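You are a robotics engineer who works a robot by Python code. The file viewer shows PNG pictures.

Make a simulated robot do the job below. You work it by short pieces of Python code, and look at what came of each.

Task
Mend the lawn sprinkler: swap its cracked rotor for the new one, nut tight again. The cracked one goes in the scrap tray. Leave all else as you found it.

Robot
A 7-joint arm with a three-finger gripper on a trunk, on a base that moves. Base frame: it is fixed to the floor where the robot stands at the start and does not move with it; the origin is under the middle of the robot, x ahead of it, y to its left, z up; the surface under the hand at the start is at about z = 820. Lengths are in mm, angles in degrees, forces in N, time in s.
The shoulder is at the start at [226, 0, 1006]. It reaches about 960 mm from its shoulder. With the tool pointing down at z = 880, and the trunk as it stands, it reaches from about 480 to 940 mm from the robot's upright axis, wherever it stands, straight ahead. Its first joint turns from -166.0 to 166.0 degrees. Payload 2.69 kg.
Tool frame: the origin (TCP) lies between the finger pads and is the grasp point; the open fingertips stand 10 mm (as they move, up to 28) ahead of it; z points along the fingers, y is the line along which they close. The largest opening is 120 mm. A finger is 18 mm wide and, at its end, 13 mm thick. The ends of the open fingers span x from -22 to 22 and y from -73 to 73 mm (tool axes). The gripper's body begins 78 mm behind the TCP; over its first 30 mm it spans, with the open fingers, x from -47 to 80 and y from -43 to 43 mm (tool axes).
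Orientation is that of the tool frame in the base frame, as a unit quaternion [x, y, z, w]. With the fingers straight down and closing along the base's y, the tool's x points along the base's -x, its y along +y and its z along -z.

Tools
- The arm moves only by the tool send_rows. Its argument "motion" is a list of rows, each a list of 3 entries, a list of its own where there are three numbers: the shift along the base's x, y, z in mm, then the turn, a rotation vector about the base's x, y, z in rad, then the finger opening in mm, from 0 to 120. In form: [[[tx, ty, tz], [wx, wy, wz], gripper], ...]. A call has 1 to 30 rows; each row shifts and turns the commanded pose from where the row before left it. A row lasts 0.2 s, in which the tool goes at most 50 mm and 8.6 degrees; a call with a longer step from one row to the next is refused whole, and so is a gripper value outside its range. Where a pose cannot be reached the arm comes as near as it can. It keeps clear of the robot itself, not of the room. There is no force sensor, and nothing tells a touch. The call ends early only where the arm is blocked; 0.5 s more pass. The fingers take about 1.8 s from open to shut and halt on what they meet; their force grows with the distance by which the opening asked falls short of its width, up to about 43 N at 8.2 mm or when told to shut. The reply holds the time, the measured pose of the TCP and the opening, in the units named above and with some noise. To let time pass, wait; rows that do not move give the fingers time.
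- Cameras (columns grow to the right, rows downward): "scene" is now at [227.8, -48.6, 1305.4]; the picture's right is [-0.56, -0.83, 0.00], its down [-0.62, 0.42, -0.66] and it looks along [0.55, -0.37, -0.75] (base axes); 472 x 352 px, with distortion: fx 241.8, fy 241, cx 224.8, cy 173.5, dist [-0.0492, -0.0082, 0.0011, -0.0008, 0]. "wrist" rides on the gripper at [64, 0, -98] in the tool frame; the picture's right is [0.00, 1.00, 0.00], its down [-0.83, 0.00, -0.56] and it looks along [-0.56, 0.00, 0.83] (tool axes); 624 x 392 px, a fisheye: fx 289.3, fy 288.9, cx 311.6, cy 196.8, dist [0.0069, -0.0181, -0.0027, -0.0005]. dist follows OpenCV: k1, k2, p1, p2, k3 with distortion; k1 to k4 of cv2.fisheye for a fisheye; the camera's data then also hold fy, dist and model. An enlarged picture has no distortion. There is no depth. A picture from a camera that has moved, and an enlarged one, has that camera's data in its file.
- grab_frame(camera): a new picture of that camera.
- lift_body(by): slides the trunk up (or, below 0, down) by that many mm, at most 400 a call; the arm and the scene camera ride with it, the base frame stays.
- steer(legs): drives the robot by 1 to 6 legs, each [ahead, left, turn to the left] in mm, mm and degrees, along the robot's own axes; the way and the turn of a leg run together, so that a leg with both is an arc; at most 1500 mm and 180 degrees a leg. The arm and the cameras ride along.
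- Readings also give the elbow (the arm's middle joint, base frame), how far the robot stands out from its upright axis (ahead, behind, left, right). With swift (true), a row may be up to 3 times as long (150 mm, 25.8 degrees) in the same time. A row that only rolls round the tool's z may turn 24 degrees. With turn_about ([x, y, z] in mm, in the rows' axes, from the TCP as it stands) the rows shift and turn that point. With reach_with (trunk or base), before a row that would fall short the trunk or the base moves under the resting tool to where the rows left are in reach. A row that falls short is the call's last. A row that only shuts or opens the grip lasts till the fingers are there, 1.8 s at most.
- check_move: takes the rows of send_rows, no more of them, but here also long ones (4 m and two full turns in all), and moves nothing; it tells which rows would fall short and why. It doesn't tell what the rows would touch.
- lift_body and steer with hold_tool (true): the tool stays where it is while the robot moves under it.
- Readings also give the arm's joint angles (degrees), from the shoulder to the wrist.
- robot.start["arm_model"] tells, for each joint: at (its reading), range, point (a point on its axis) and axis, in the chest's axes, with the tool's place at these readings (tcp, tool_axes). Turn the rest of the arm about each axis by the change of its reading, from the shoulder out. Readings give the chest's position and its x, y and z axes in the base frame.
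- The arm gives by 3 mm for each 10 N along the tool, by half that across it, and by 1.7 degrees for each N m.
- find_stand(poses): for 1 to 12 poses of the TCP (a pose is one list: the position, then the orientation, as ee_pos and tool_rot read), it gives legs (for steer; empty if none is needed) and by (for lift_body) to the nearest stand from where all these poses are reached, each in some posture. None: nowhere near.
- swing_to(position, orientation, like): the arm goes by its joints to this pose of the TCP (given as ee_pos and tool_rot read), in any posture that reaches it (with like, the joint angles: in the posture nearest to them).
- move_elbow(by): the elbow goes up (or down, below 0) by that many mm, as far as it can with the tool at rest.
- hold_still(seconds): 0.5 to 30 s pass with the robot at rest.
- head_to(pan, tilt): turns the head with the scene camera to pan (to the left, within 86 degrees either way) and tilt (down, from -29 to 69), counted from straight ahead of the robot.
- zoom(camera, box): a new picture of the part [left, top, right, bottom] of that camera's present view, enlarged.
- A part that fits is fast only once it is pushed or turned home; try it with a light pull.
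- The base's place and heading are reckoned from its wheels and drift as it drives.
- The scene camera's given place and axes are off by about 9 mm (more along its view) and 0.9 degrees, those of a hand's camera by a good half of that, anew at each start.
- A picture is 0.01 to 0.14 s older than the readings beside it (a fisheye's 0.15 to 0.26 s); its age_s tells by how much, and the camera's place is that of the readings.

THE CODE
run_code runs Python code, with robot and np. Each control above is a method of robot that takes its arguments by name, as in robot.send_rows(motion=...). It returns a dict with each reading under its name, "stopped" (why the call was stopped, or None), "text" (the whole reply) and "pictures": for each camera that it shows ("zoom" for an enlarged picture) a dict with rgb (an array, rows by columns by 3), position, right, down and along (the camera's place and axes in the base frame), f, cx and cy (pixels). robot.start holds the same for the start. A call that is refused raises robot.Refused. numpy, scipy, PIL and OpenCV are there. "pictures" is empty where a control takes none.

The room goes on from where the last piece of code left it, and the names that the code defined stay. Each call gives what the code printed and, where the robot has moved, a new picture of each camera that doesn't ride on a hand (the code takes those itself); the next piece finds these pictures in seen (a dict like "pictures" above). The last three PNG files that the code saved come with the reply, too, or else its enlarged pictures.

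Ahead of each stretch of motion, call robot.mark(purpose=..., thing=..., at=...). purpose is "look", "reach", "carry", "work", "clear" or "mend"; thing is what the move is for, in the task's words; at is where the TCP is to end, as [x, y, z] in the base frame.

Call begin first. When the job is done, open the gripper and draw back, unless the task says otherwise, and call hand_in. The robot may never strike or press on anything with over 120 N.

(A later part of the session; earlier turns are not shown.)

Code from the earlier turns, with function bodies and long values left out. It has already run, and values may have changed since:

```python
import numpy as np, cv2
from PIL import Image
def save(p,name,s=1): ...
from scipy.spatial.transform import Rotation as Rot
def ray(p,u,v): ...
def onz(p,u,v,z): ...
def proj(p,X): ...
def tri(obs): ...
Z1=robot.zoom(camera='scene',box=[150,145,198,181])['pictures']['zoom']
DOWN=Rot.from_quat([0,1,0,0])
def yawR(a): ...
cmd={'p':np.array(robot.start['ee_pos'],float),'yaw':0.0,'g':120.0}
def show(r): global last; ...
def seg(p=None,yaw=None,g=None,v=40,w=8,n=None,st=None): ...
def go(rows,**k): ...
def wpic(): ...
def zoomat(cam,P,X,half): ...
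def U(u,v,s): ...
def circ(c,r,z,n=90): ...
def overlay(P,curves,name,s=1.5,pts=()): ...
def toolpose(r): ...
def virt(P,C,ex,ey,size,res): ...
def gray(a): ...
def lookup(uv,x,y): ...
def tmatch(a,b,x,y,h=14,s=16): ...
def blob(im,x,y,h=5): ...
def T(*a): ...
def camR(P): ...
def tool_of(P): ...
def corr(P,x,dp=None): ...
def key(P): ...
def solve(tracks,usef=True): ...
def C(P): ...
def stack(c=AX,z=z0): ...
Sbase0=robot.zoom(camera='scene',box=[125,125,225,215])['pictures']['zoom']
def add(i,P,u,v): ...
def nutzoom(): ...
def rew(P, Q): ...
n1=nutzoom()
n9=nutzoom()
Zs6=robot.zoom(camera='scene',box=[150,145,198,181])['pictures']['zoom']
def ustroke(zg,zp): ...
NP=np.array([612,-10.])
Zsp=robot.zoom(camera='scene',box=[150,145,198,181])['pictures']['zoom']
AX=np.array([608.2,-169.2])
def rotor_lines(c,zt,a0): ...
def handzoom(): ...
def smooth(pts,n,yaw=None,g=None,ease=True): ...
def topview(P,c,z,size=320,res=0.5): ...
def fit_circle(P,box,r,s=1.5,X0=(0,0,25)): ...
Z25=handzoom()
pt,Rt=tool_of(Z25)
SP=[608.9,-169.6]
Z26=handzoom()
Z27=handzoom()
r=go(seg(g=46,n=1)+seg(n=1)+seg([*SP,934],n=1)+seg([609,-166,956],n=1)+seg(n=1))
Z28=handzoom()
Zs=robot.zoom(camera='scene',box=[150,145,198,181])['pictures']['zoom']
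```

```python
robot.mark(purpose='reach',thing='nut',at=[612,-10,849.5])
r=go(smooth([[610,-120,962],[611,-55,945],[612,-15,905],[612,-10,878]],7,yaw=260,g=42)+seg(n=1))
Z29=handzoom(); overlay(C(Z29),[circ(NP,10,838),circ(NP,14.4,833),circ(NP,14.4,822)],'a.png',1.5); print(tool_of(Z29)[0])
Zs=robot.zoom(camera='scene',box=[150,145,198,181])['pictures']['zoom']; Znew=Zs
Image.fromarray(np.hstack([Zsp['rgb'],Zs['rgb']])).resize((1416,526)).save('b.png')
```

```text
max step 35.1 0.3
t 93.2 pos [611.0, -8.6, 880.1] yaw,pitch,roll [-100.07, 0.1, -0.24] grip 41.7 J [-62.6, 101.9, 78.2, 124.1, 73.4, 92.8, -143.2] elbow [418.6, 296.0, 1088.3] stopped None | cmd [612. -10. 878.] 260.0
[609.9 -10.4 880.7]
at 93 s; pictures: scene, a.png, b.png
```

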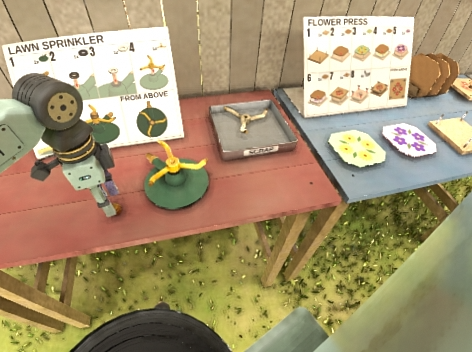

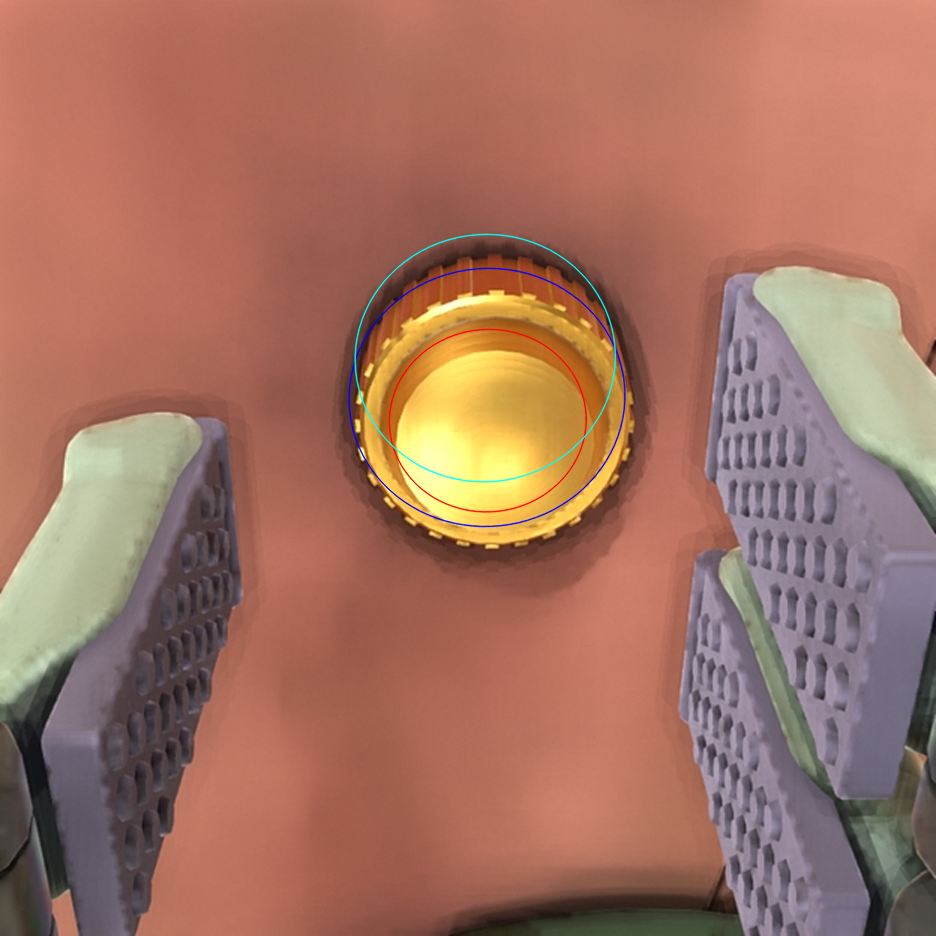

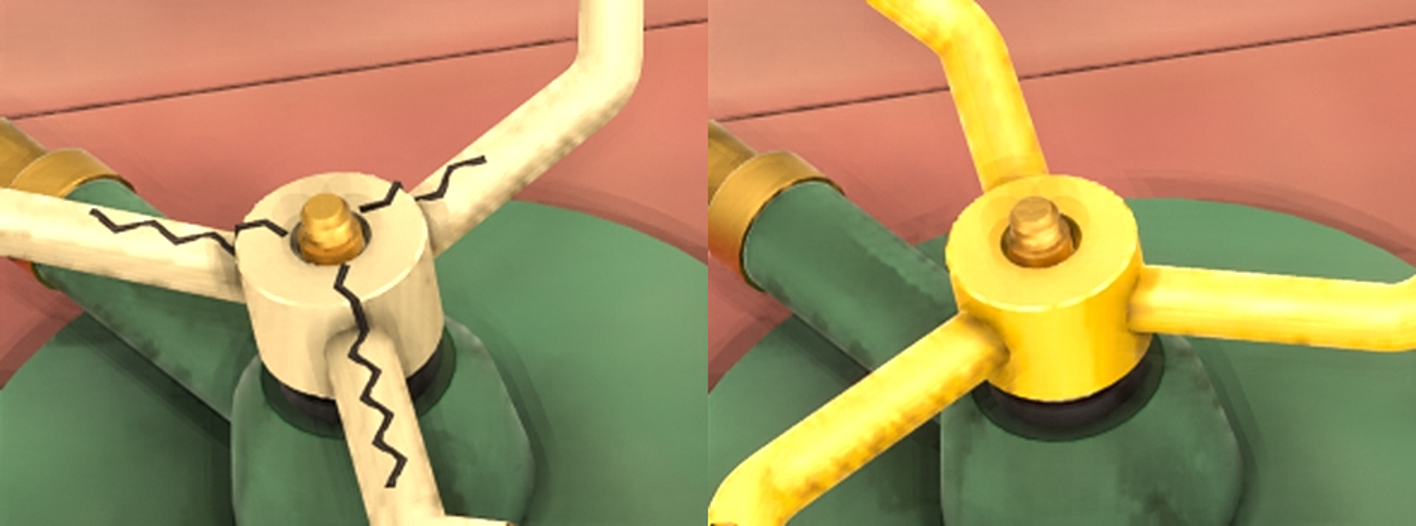

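```python
r=go(seg([612.4,-10.6,858],n=1)+seg([612.4,-10.6,849],n=1)+seg(n=2))
m0=nutzoom(); Image.fromarray(np.hstack([n1['rgb'],m0['rgb']])).save('a.png'); print(tool_of(m0)[0])
```

```text
t 94.2 pos [610.2, -11.5, 849.7] yaw,pitch,roll [-100.07, 0.18, -0.15] grip 41.7 J [-62.4, 100.2, 82.1, 125.4, 77.1, 90.4, -143.8] elbow [421.1, 296.7, 1075.9] stopped None | cmd [612.4 -10.6 849. ] 260.0
[610.5 -10.7 849.9]
at 94 s; pictures: scene, a.png
```

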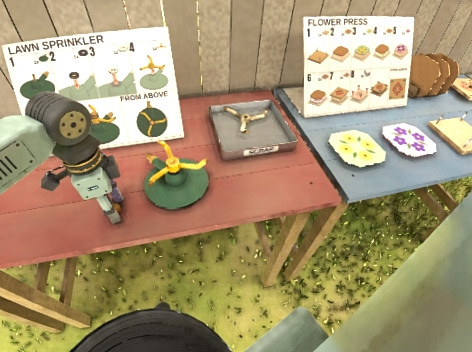

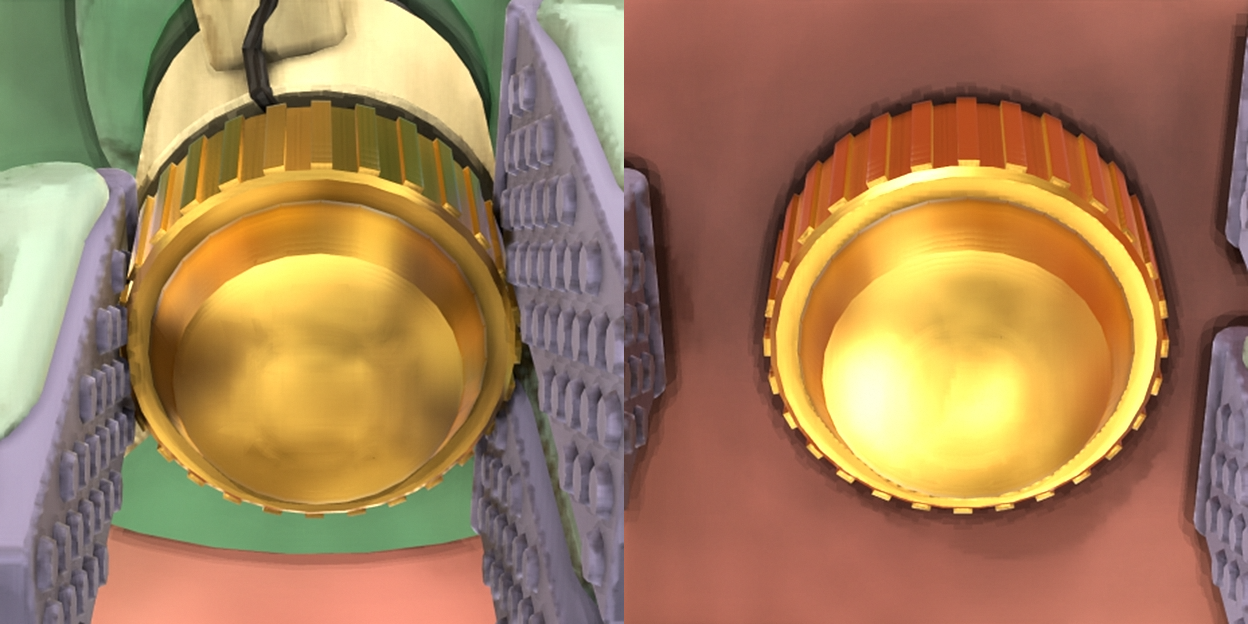

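```python
r=go(seg(g=0,n=1)+seg(n=1))
m1=nutzoom()
robot.mark(purpose='carry',thing='nut',at=[608.5,-169.5,936])
r=go(smooth([[612.4,-10.6,875],[612,-18,915],[611,-55,955],[610,-120,968],[608.8,-166,962],[608.8,-169.6,953]],9)+seg([608.8,-169.6,945],n=1)+seg(n=2))
m2=nutzoom(); Image.fromarray(np.hstack([m1['rgb'],m2['rgb']])).save('a.png'); print(tool_of(m2)[0])
Z30=handzoom(); pt,Rt=tool_of(Z30)
overlay(C(Z30),[circ(AX,15,903),circ(pt,15,903),circ(pt,14.4,pt[2]-26.5)],'b.png',1.5)
Zs=robot.zoom(camera='scene',box=[150,141,198,177])['pictures']['zoom']; save(Zs,'c.png',2)
```

```text
t 95.4 pos [610.3, -11.5, 849.9] yaw,pitch,roll [-100.07, 0.1, -0.24] grip 26.8 J [-62.4, 100.2, 82.1, 125.4, 77.1, 90.4, -143.8] elbow [422.8, 298.6, 1076.4] stopped None | cmd [612.4 -10.6 849. ] 260.0
max step 34.7 0.0
t 98.0 pos [607.5, -168.2, 946.4] yaw,pitch,roll [-99.98, 0.18, -0.15] grip 26.8 J [-38.3, 112.4, 76.8, 113.8, 64.2, 92.2, -158.7] elbow [505.5, 176.2, 1150.8] stopped None | cmd [ 608.8 -169.6  945. ] 260.0
[ 608.1 -168.2  947. ]
at 98 s; pictures: scene, a.png, b.png, c.png
```

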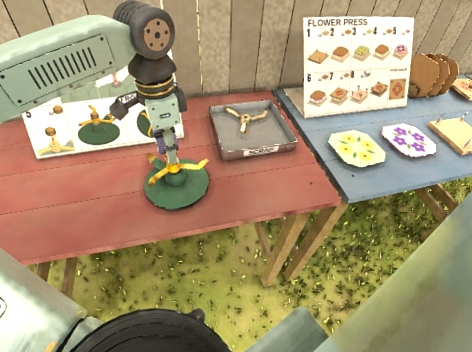

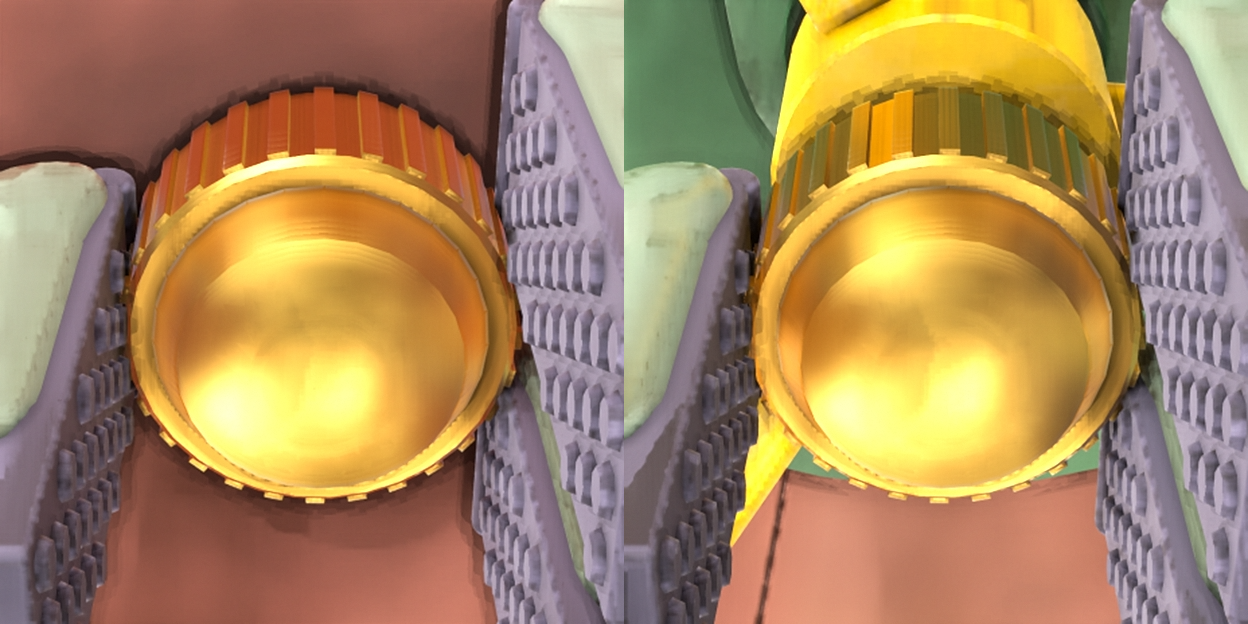

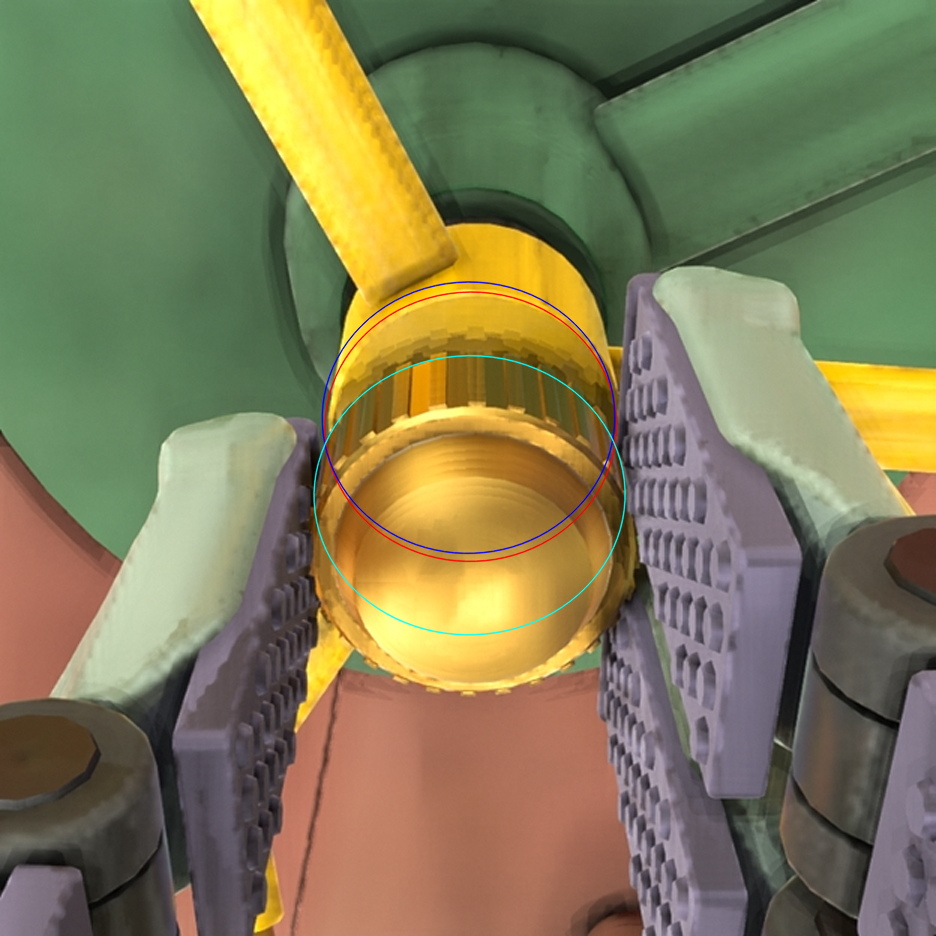

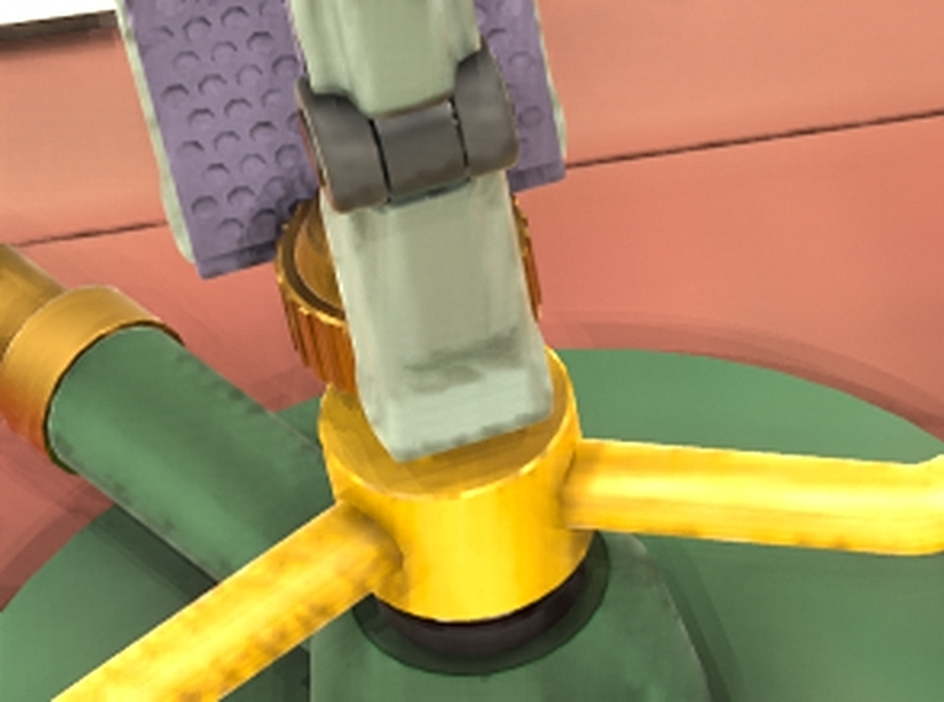

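```python
robot.mark(purpose='work',thing='nut',at=[608.6,-170.4,934])
r=go(seg([608.6,-170.5,939],n=1)+seg([608.6,-170.5,933.5],n=1)+seg(n=2))
m3=nutzoom(); Image.fromarray(np.hstack([n9['rgb'],m3['rgb']])).save('a.png'); print(tool_of(m3)[0])
Zs=robot.zoom(camera='scene',box=[150,145,198,181])['pictures']['zoom']; Image.fromarray(np.hstack([Zs6['rgb'],Zs['rgb']])).resize((1416,526)).save('b.png')
```

```text
t 98.9 pos [607.1, -170.7, 936.1] yaw,pitch,roll [-99.98, 0.1, -0.24] grip 26.8 J [-38.1, 111.9, 77.8, 114.5, 65.1, 91.2, -159.1] elbow [509.2, 177.8, 1147.2] stopped None | cmd [ 608.6 -170.5  933.5] 260.0
[ 607.1 -168.2  937.7]
at 99 s; pictures: scene, a.png, b.png
```

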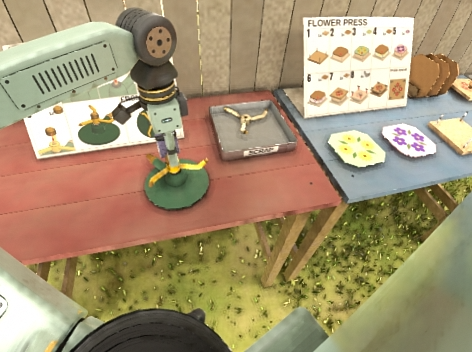

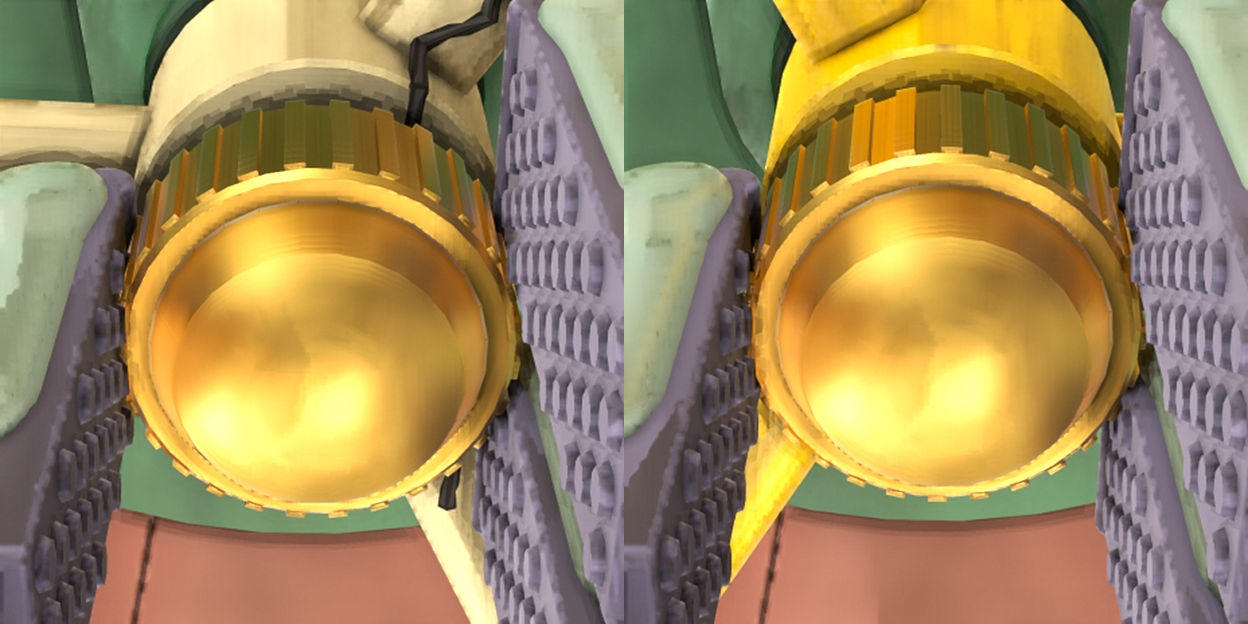

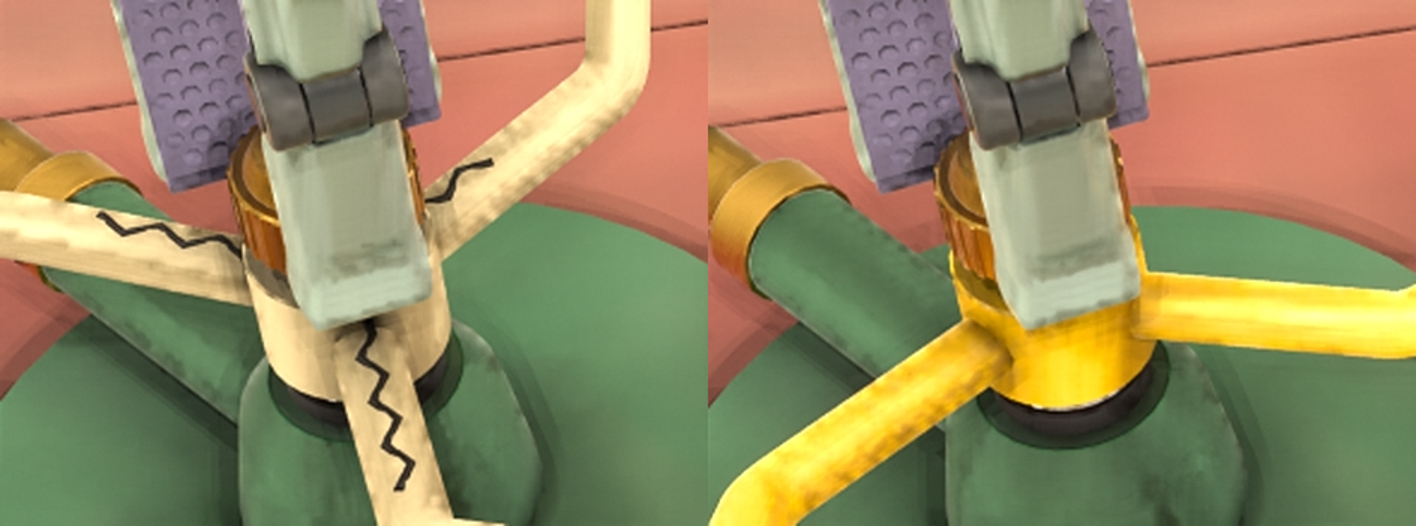

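```python
r=go(seg(yaw=190,w=17.5)+seg([608.3,-169.8,932.8],n=1)+seg(yaw=-68,w=23.5)+seg(n=1))
m4=nutzoom(); print(tool_of(m4)[0])
r=go(seg([608.3,-169.6,938.5],n=1)+seg(n=2))
m5=nutzoom(); print(tool_of(m5)[0])
Image.fromarray(np.hstack([m4['rgb'],m5['rgb']])).save('a.png')
Zs=robot.zoom(camera='scene',box=[150,145,198,181])['pictures']['zoom']; save(Zs,'b.png',1.6)
```

```text
t 102.5 pos [607.0, -169.5, 936.4] yaw,pitch,roll [-67.67, 0.13, -0.19] grip 26.8 J [-34.9, 100.8, 71.3, 114.4, 72.0, 102.0, 164.4] elbow [530.7, 175.4, 1084.0] stopped None | cmd [ 608.3 -169.8  932.8] -68
[ 607.3 -169.7  936.6]
t 103.2 pos [607.0, -169.5, 936.4] yaw,pitch,roll [-67.67, 0.13, -0.19] grip 26.8 J [-35.0, 100.8, 71.2, 114.6, 71.9, 102.0, 164.4] elbow [530.7, 175.4, 1084.0] stopped None | cmd [ 608.3 -169.6  938.5] -68
[ 607.2 -169.6  936.6]
at 103 s; pictures: scene, a.png, b.png
```

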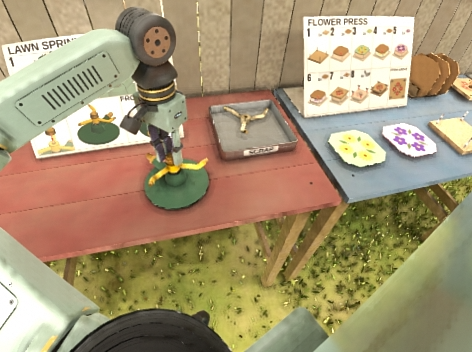

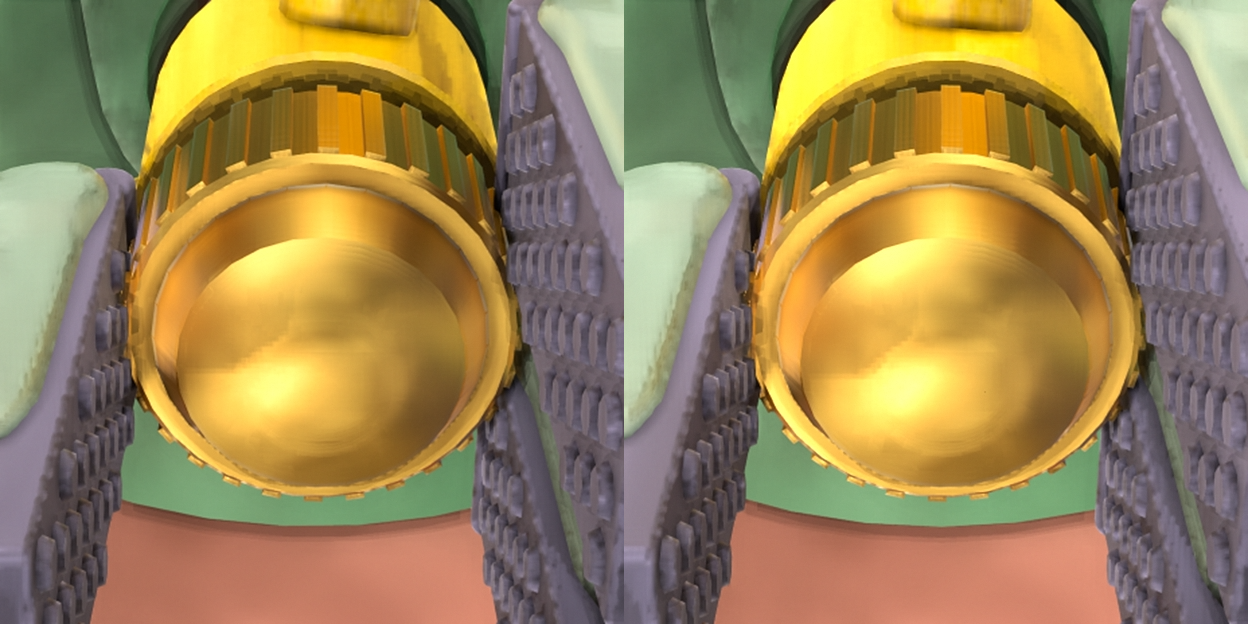

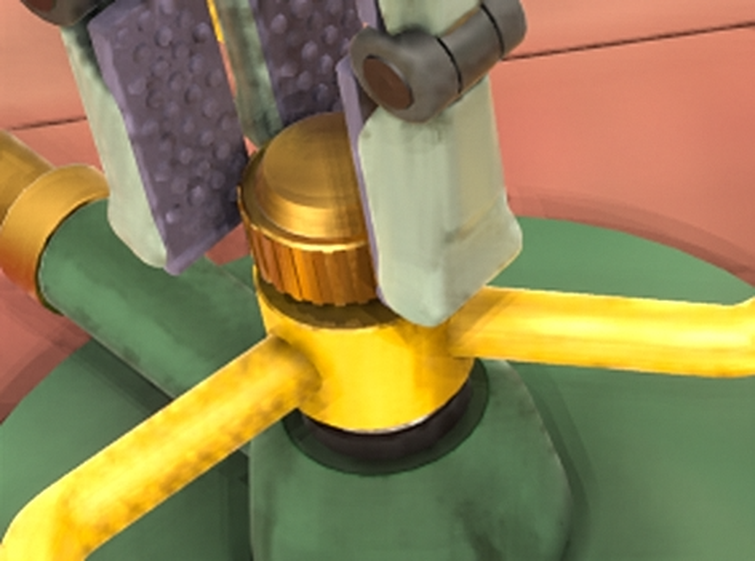

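```python
TX=[608.3,-169.6]
def rewind(zg):
    robot.mark(purpose='work',thing='nut',at=[*TX,zg])
    return seg([*TX,zg],g=40,n=1)+seg(n=1)+seg(yaw=260,w=23.5)+seg(g=0,n=1)
r=go(rewind(933.2)); m6=nutzoom()
r=go(seg(yaw=96,w=23.5)+seg([*TX,932],n=1)+seg(yaw=-68,w=23.5)+seg(n=1)); m7=nutzoom()
Image.fromarray(np.hstack([m6['rgb'],m7['rgb']])).save('a.png')
r=go(rewind(932)); m8=nutzoom()
r=go(seg(yaw=96,w=23.5)+seg([*TX,931],n=1)+seg(yaw=-20,w=23.5)+seg(n=1)); m9=nutzoom()
Image.fromarray(np.hstack([m8['rgb'],m9['rgb']])).save('b.png')
Zs=robot.zoom(camera='scene',box=[150,145,198,181])['pictures']['zoom']; save(Zs,'c.png',1.6)
```

```text
t 107.7 pos [607.0, -169.3, 933.1] yaw,pitch,roll [-99.57, -0.09, 0.07] grip 26.8 J [-38.2, 112.8, 78.6, 114.7, 64.7, 90.3, -159.2] elbow [508.3, 175.1, 1153.4] stopped None | cmd [ 608.3 -169.6  933.2] 260
t 111.1 pos [607.3, -170.8, 933.3] yaw,pitch,roll [-67.98, 0.03, -0.25] grip 26.8 J [-35.3, 101.5, 72.1, 114.7, 71.8, 100.8, 165.0] elbow [531.4, 176.7, 1088.3] stopped None | cmd [ 608.3 -169.6  932. ] -68
t 116.3 pos [607.0, -168.2, 931.6] yaw,pitch,roll [-99.57, 0.03, -0.32] grip 27.6 J [-38.7, 113.4, 79.1, 114.9, 64.3, 89.2, -158.8] elbow [505.8, 178.9, 1152.6] stopped None | cmd [ 608.3 -169.6  932. ] 260
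t 119.4 pos [607.8, -170.1, 930.3] yaw,pitch,roll [-19.92, 0.23, 0.04] grip 27.6 J [-35.6, 102.6, 73.1, 114.8, 71.0, 99.7, 117.1] elbow [527.7, 176.8, 1093.0] stopped None | cmd [ 608.3 -169.6  931. ] -20
at 119 s; pictures: scene, a.png, b.png, c.png
```

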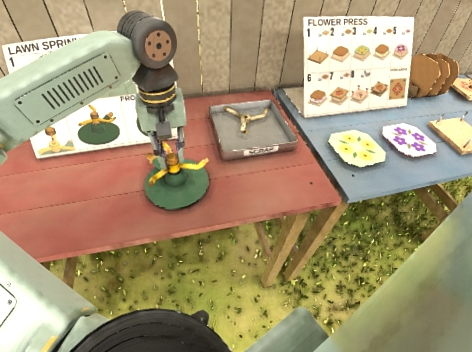

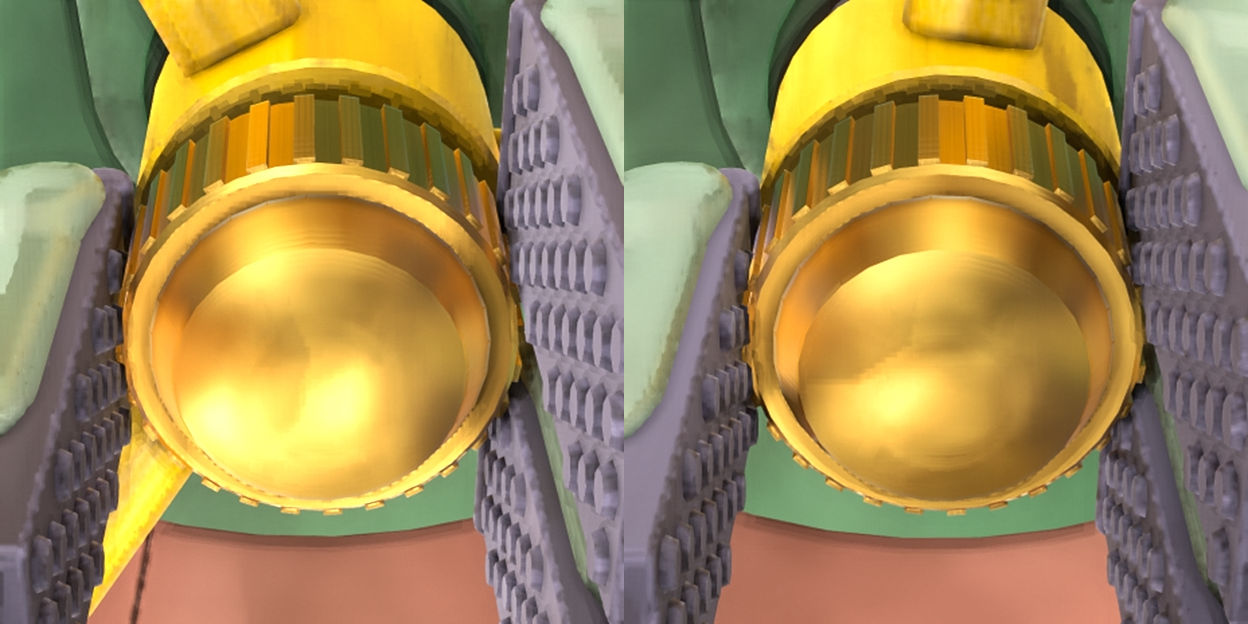

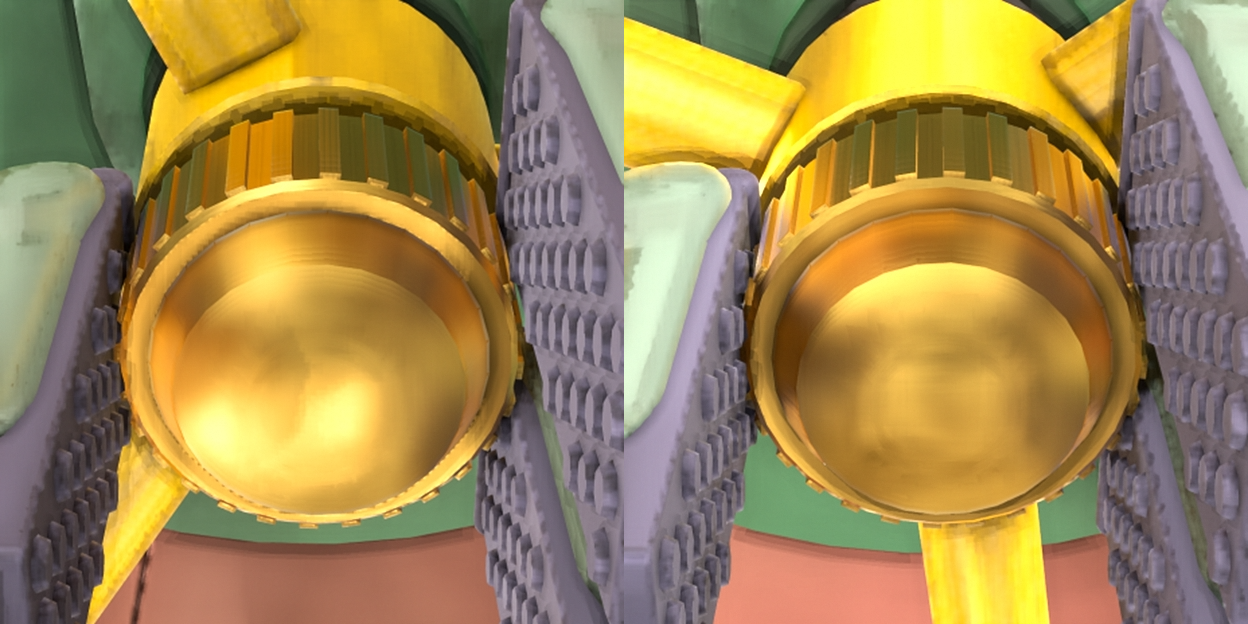

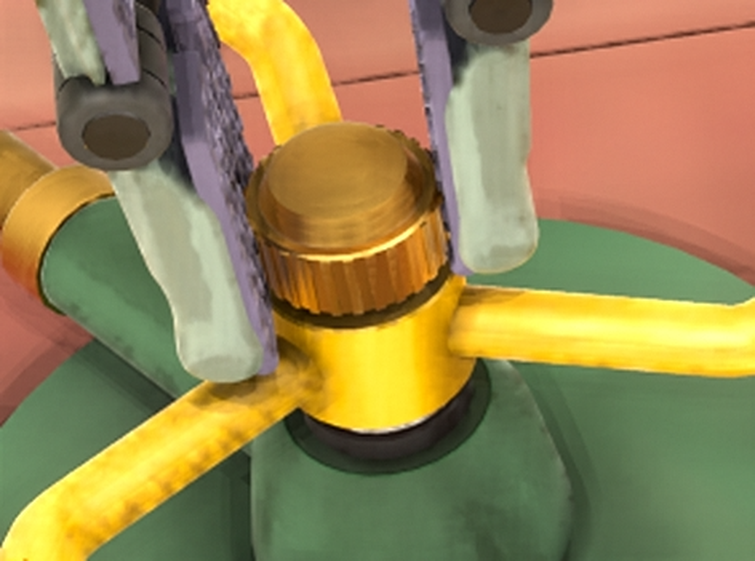

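```python
r=go(seg(yaw=-67,w=23.5)+rewind(932.2)); m10=nutzoom()
r=go(seg(yaw=119,w=23.5)+seg([*TX,931.2],n=1)+seg(yaw=-20,w=23.5)+seg(n=2)); m11=nutzoom()
Image.fromarray(np.hstack([m10['rgb'],m11['rgb']])).save('a.png')
Zs=robot.zoom(camera='scene',box=[150,145,198,181])['pictures']['zoom']; Image.fromarray(np.hstack([Z1['rgb'],Zs['rgb']])).resize((1416,526)).save('b.png')
```

```text
t 124.3 pos [607.5, -170.8, 932.9] yaw,pitch,roll [-99.82, -0.16, -0.01] grip 26.6 J [-38.4, 113.0, 78.6, 114.8, 64.5, 90.0, -158.9] elbow [506.4, 176.2, 1151.7] stopped None | cmd [ 608.3 -169.6  932.2] 260
t 127.4 pos [607.5, -170.5, 930.6] yaw,pitch,roll [-20.04, -0.23, -0.04] grip 26.6 J [-36.0, 103.5, 73.5, 115.0, 70.8, 98.6, 117.6] elbow [528.3, 178.9, 1102.4] stopped None | cmd [ 608.3 -169.6  931.2] -20
at 127 s; pictures: scene, a.png, b.png
```

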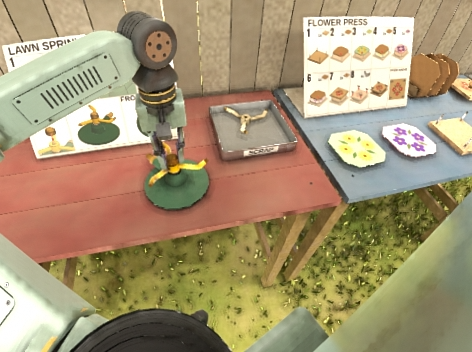

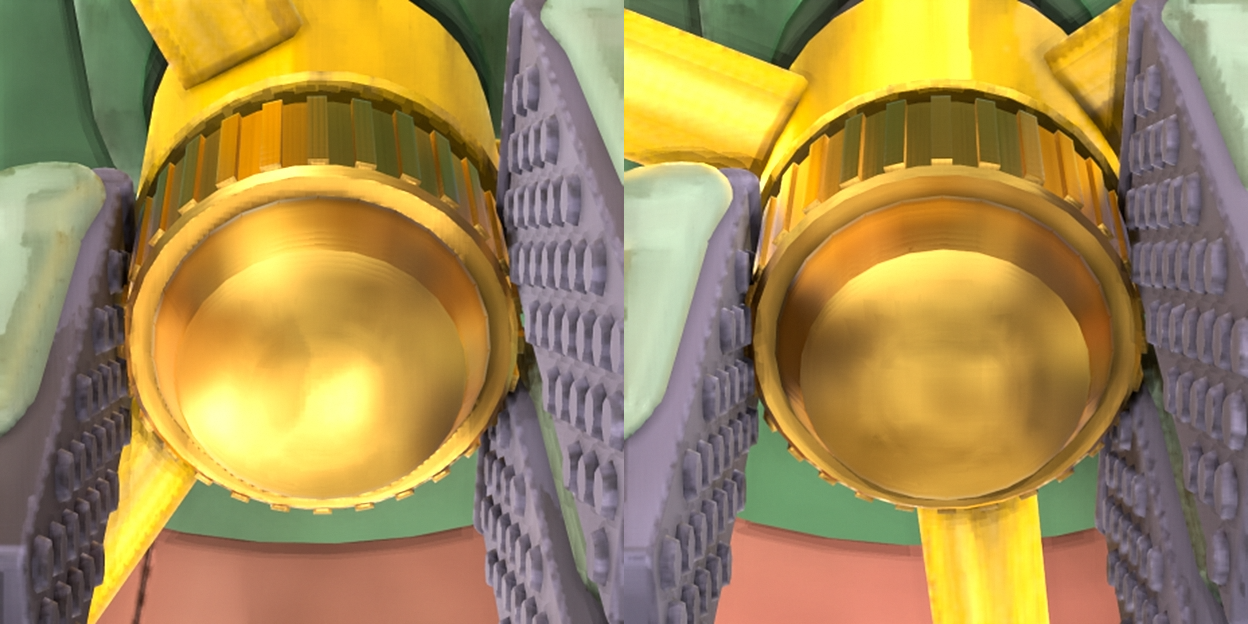

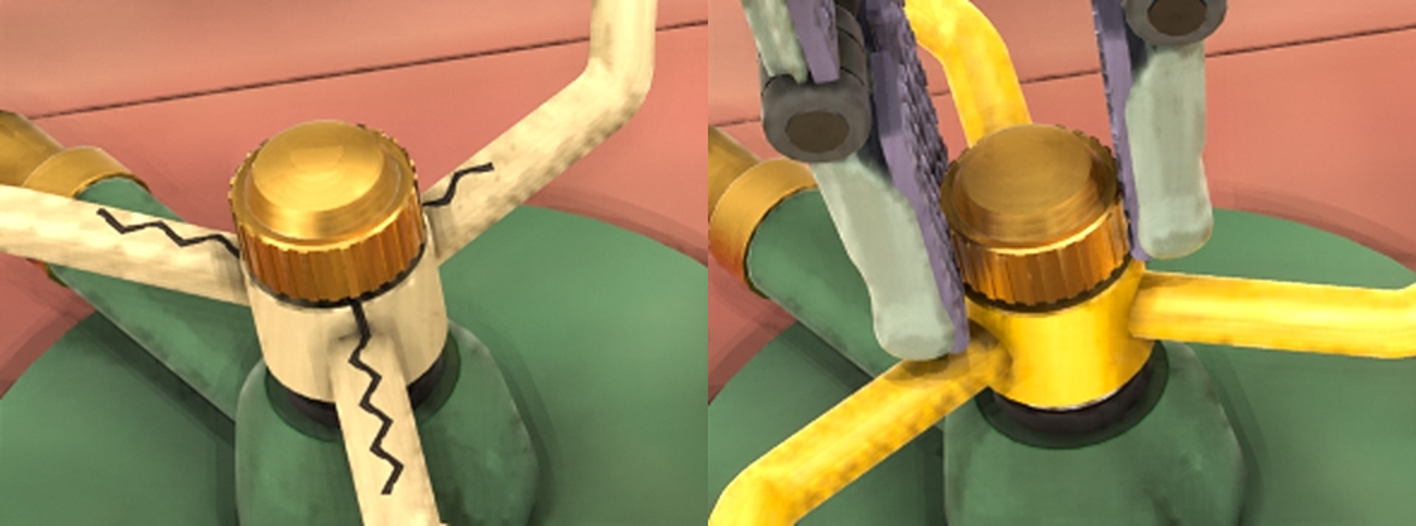

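```python
def phase(P,name=None):
    # brightness along the knurl's near side, to track the teeth
    im=P['rgb'].astype(float).sum(2); return im
r=go(seg(yaw=-68,w=12)+seg(n=2)); m12=nutzoom()
Image.fromarray(np.hstack([m11['rgb'],m12['rgb']])).save('a.png')
Zs=robot.zoom(camera='scene',box=[150,145,198,181])['pictures']['zoom']; Image.fromarray(np.hstack([Z1['rgb'],Zs['rgb']])).resize((1416,526)).save('b.png')
```

```text
t 129.1 pos [607.3, -170.3, 930.5] yaw,pitch,roll [-67.98, -0.1, -0.06] grip 26.6 J [-35.3, 101.1, 72.3, 115.1, 72.2, 100.8, 164.8] elbow [531.5, 176.7, 1088.3] stopped None | cmd [ 608.3 -169.6  931.2] -68
at 129 s; pictures: scene, a.png, b.png
```

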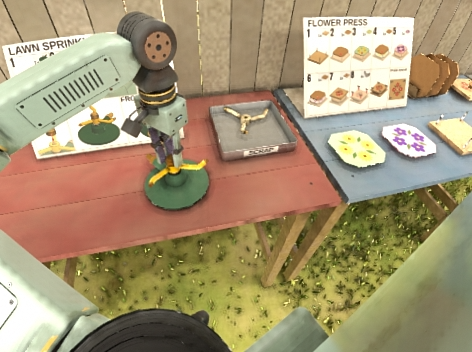

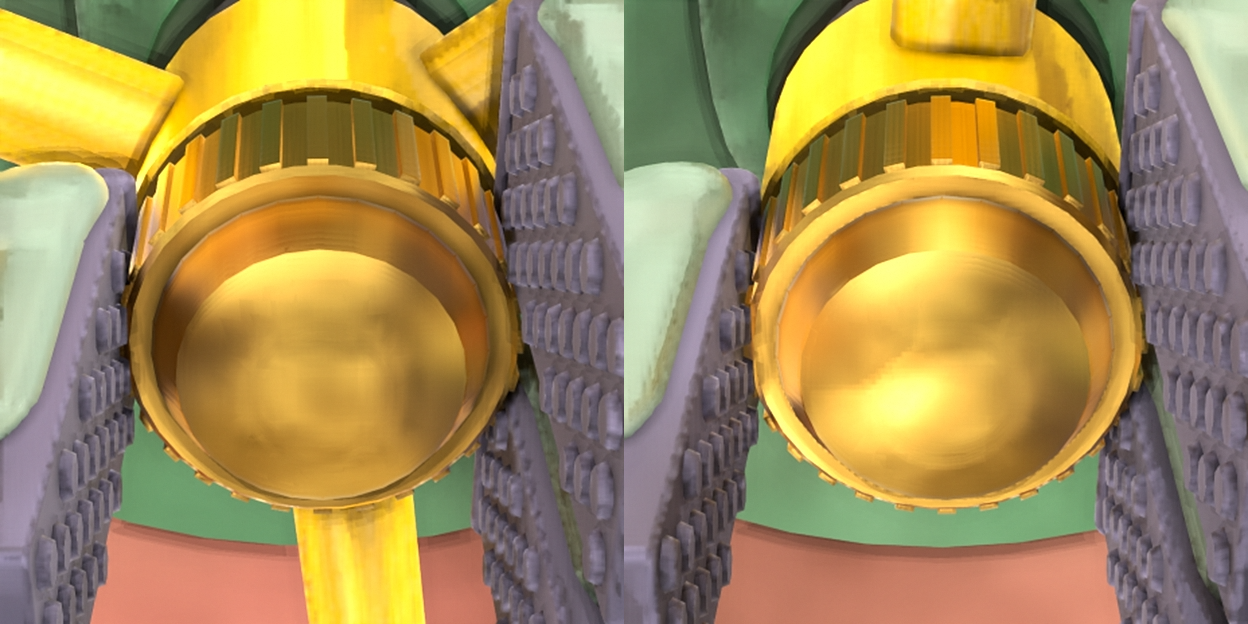

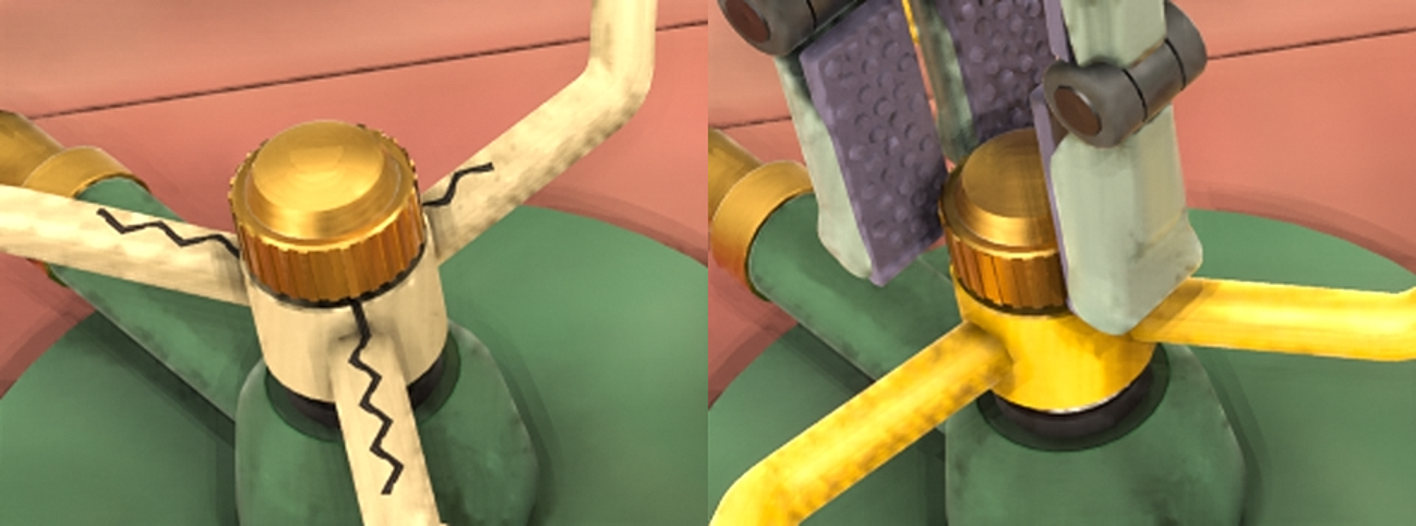

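```python
def teeth(P):
    g=cv2.cvtColor(P['rgb'],cv2.COLOR_RGB2GRAY).astype(np.float32)
    th=np.radians(np.arange(-40,40.01,0.25)); best=None
    prof=[]
    for dy in range(-14,15):
        x=321+196*np.sin(th); y=335+dy-173*np.cos(th)
        v=cv2.remap(g,x[None].astype(np.float32),y[None].astype(np.float32),cv2.INTER_LINEAR)[0]
        v=v-cv2.GaussianBlur(v[None],(0,0),25)[0]
        c=np.sum(v*np.hanning(len(v))*np.exp(1j*28*th)); prof.append(c)
    c=max(prof,key=abs); return round(np.degrees(np.angle(c))/28,2),round(abs(c))
print([teeth(m) for m in (m10,m11,m12)])
def yawof(r): return (Rot.from_quat(r['tool_rot'])*DOWN.inv()).as_euler('zyx',degrees=True)[0]
def lag(r): return (yawof(r)-cmd['yaw']+180)%360-180
robot.mark(purpose='work',thing='nut',at=[*TX,931])
r=go(seg([*TX,931.2],g=40,n=1)+seg(n=1)+seg(yaw=150,w=23.5)+seg(g=0,n=1)+seg(n=1)); m13=nutzoom(); t0=teeth(m13); l0=lag(r); print(t0,l0)
log=[m13]
for step in (45,32,32,32,32):
    r=go(seg(yaw=cmd['yaw']-step,w=16)+seg(n=1)); m=nutzoom(); t=teeth(m); log.append(m); print(t,round(lag(r),2))
    if lag(r)>0.55 or abs((t[0]-t0[0]+6.43)%12.86-6.43)>1.5: break
Image.fromarray(np.hstack([m13['rgb'],log[-1]['rgb']])).save('a.png')
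Zs=robot.zoom(camera='scene',box=[125,125,225,215])['pictures']['zoom']
Image.fromarray(np.hstack([Sbase0['rgb'],Zs['rgb']])).resize((1416,526)).save('b.png')
```

```text
[(np.float64(-0.8), 3325), (np.float64(-0.98), 4895), (np.float64(-1.32), 3265)]
t 134.1 pos [608.6, -169.5, 931.0] yaw,pitch,roll [150.2, 0.03, -0.11] grip 26.6 J [-37.8, 110.1, 77.1, 114.7, 66.4, 92.6, -50.1] elbow [511.8, 178.2, 1136.1] stopped None | cmd [ 608.3 -169.6  931.2] 150
(np.float64(-1.77), 2931) 0.20365398535230383
t 135.2 pos [608.9, -169.6, 930.8] yaw,pitch,roll [104.86, -0.09, -0.07] grip 26.6 J [-36.1, 104.3, 73.8, 114.6, 70.0, 98.3, -6.8] elbow [525.6, 174.9, 1102.2] stopped None | cmd [ 608.3 -169.6  931.2] 105
(np.float64(-1.96), 3862) -0.14
t 136.4 pos [609.0, -169.7, 930.7] yaw,pitch,roll [73.33, 0.16, 0.02] grip 26.6 J [-35.7, 103.0, 73.2, 114.6, 70.8, 99.4, 24.3] elbow [528.4, 176.4, 1095.3] stopped None | cmd [ 608.3 -169.6  931.2] 73
(np.float64(-2.44), 2558) 0.33
t 137.2 pos [609.1, -169.9, 930.6] yaw,pitch,roll [40.86, 0.19, 0.17] grip 26.6 J [-35.4, 102.5, 72.5, 114.5, 71.1, 100.3, 56.3] elbow [529.7, 175.1, 1092.9] stopped None | cmd [ 608.3 -169.6  931.2] 41
(np.float64(-1.95), 3101) -0.14
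t 138.0 pos [607.4, -169.4, 931.4] yaw,pitch,roll [9.87, 0.12, 0.1] grip 26.6 J [-35.4, 102.2, 72.6, 114.6, 71.4, 100.4, 87.4] elbow [532.0, 175.9, 1093.0] stopped None | cmd [ 608.3 -169.6  931.2] 9
(np.float64(-2.0), 3810) 0.87
at 138 s; pictures: scene, a.png, b.png
```

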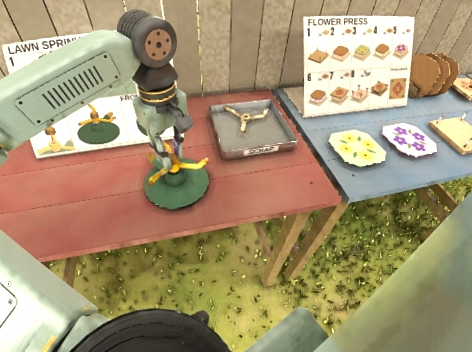

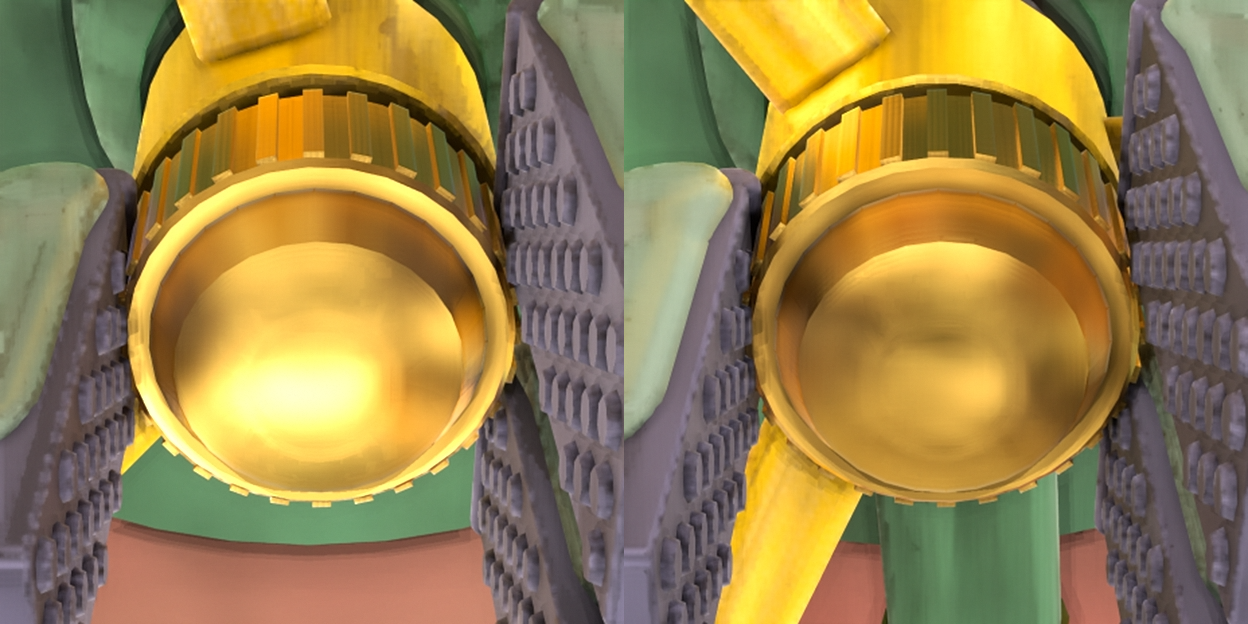

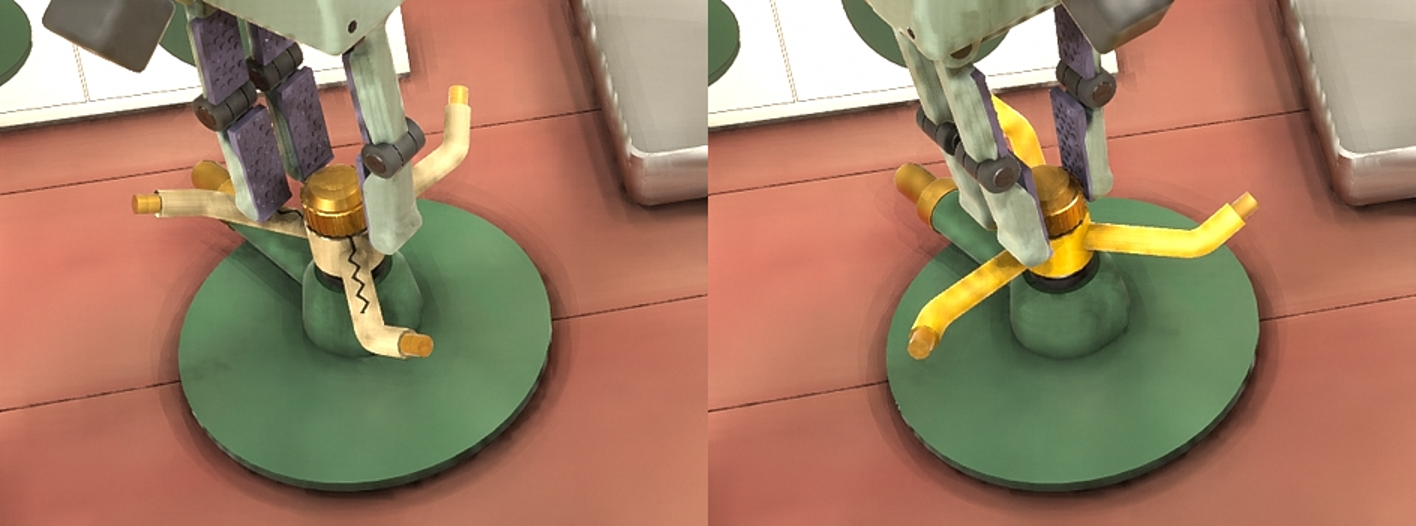

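```python
HB=[138,142,178,172]
h0=robot.zoom(camera='scene',box=[150,145,198,181])['pictures']['zoom']
r=go(seg(yaw=0,w=5)+seg(n=2)); m14=nutzoom(); print(teeth(m14),round(lag(r),2))
Image.fromarray(np.hstack([log[-1]['rgb'],m14['rgb']])).save('a.png')
h1=robot.zoom(camera='scene',box=[150,145,198,181])['pictures']['zoom']
Image.fromarray(np.vstack([np.hstack([Znew['rgb'],Z1['rgb']]),np.hstack([h0['rgb'],h1['rgb']])])).resize((1416,1053)).save('b.png')
```

```text
t 138.9 pos [607.7, -168.9, 931.4] yaw,pitch,roll [0.8, 0.0, -0.0] grip 26.6 J [-36.1, 104.1, 73.9, 114.7, 70.3, 98.3, 97.0] elbow [526.5, 177.0, 1104.2] stopped None | cmd [ 608.3 -169.6  931.2] 0
(np.float64(5.93), 4482) 0.8
at 139 s; pictures: scene, a.png, b.png
```

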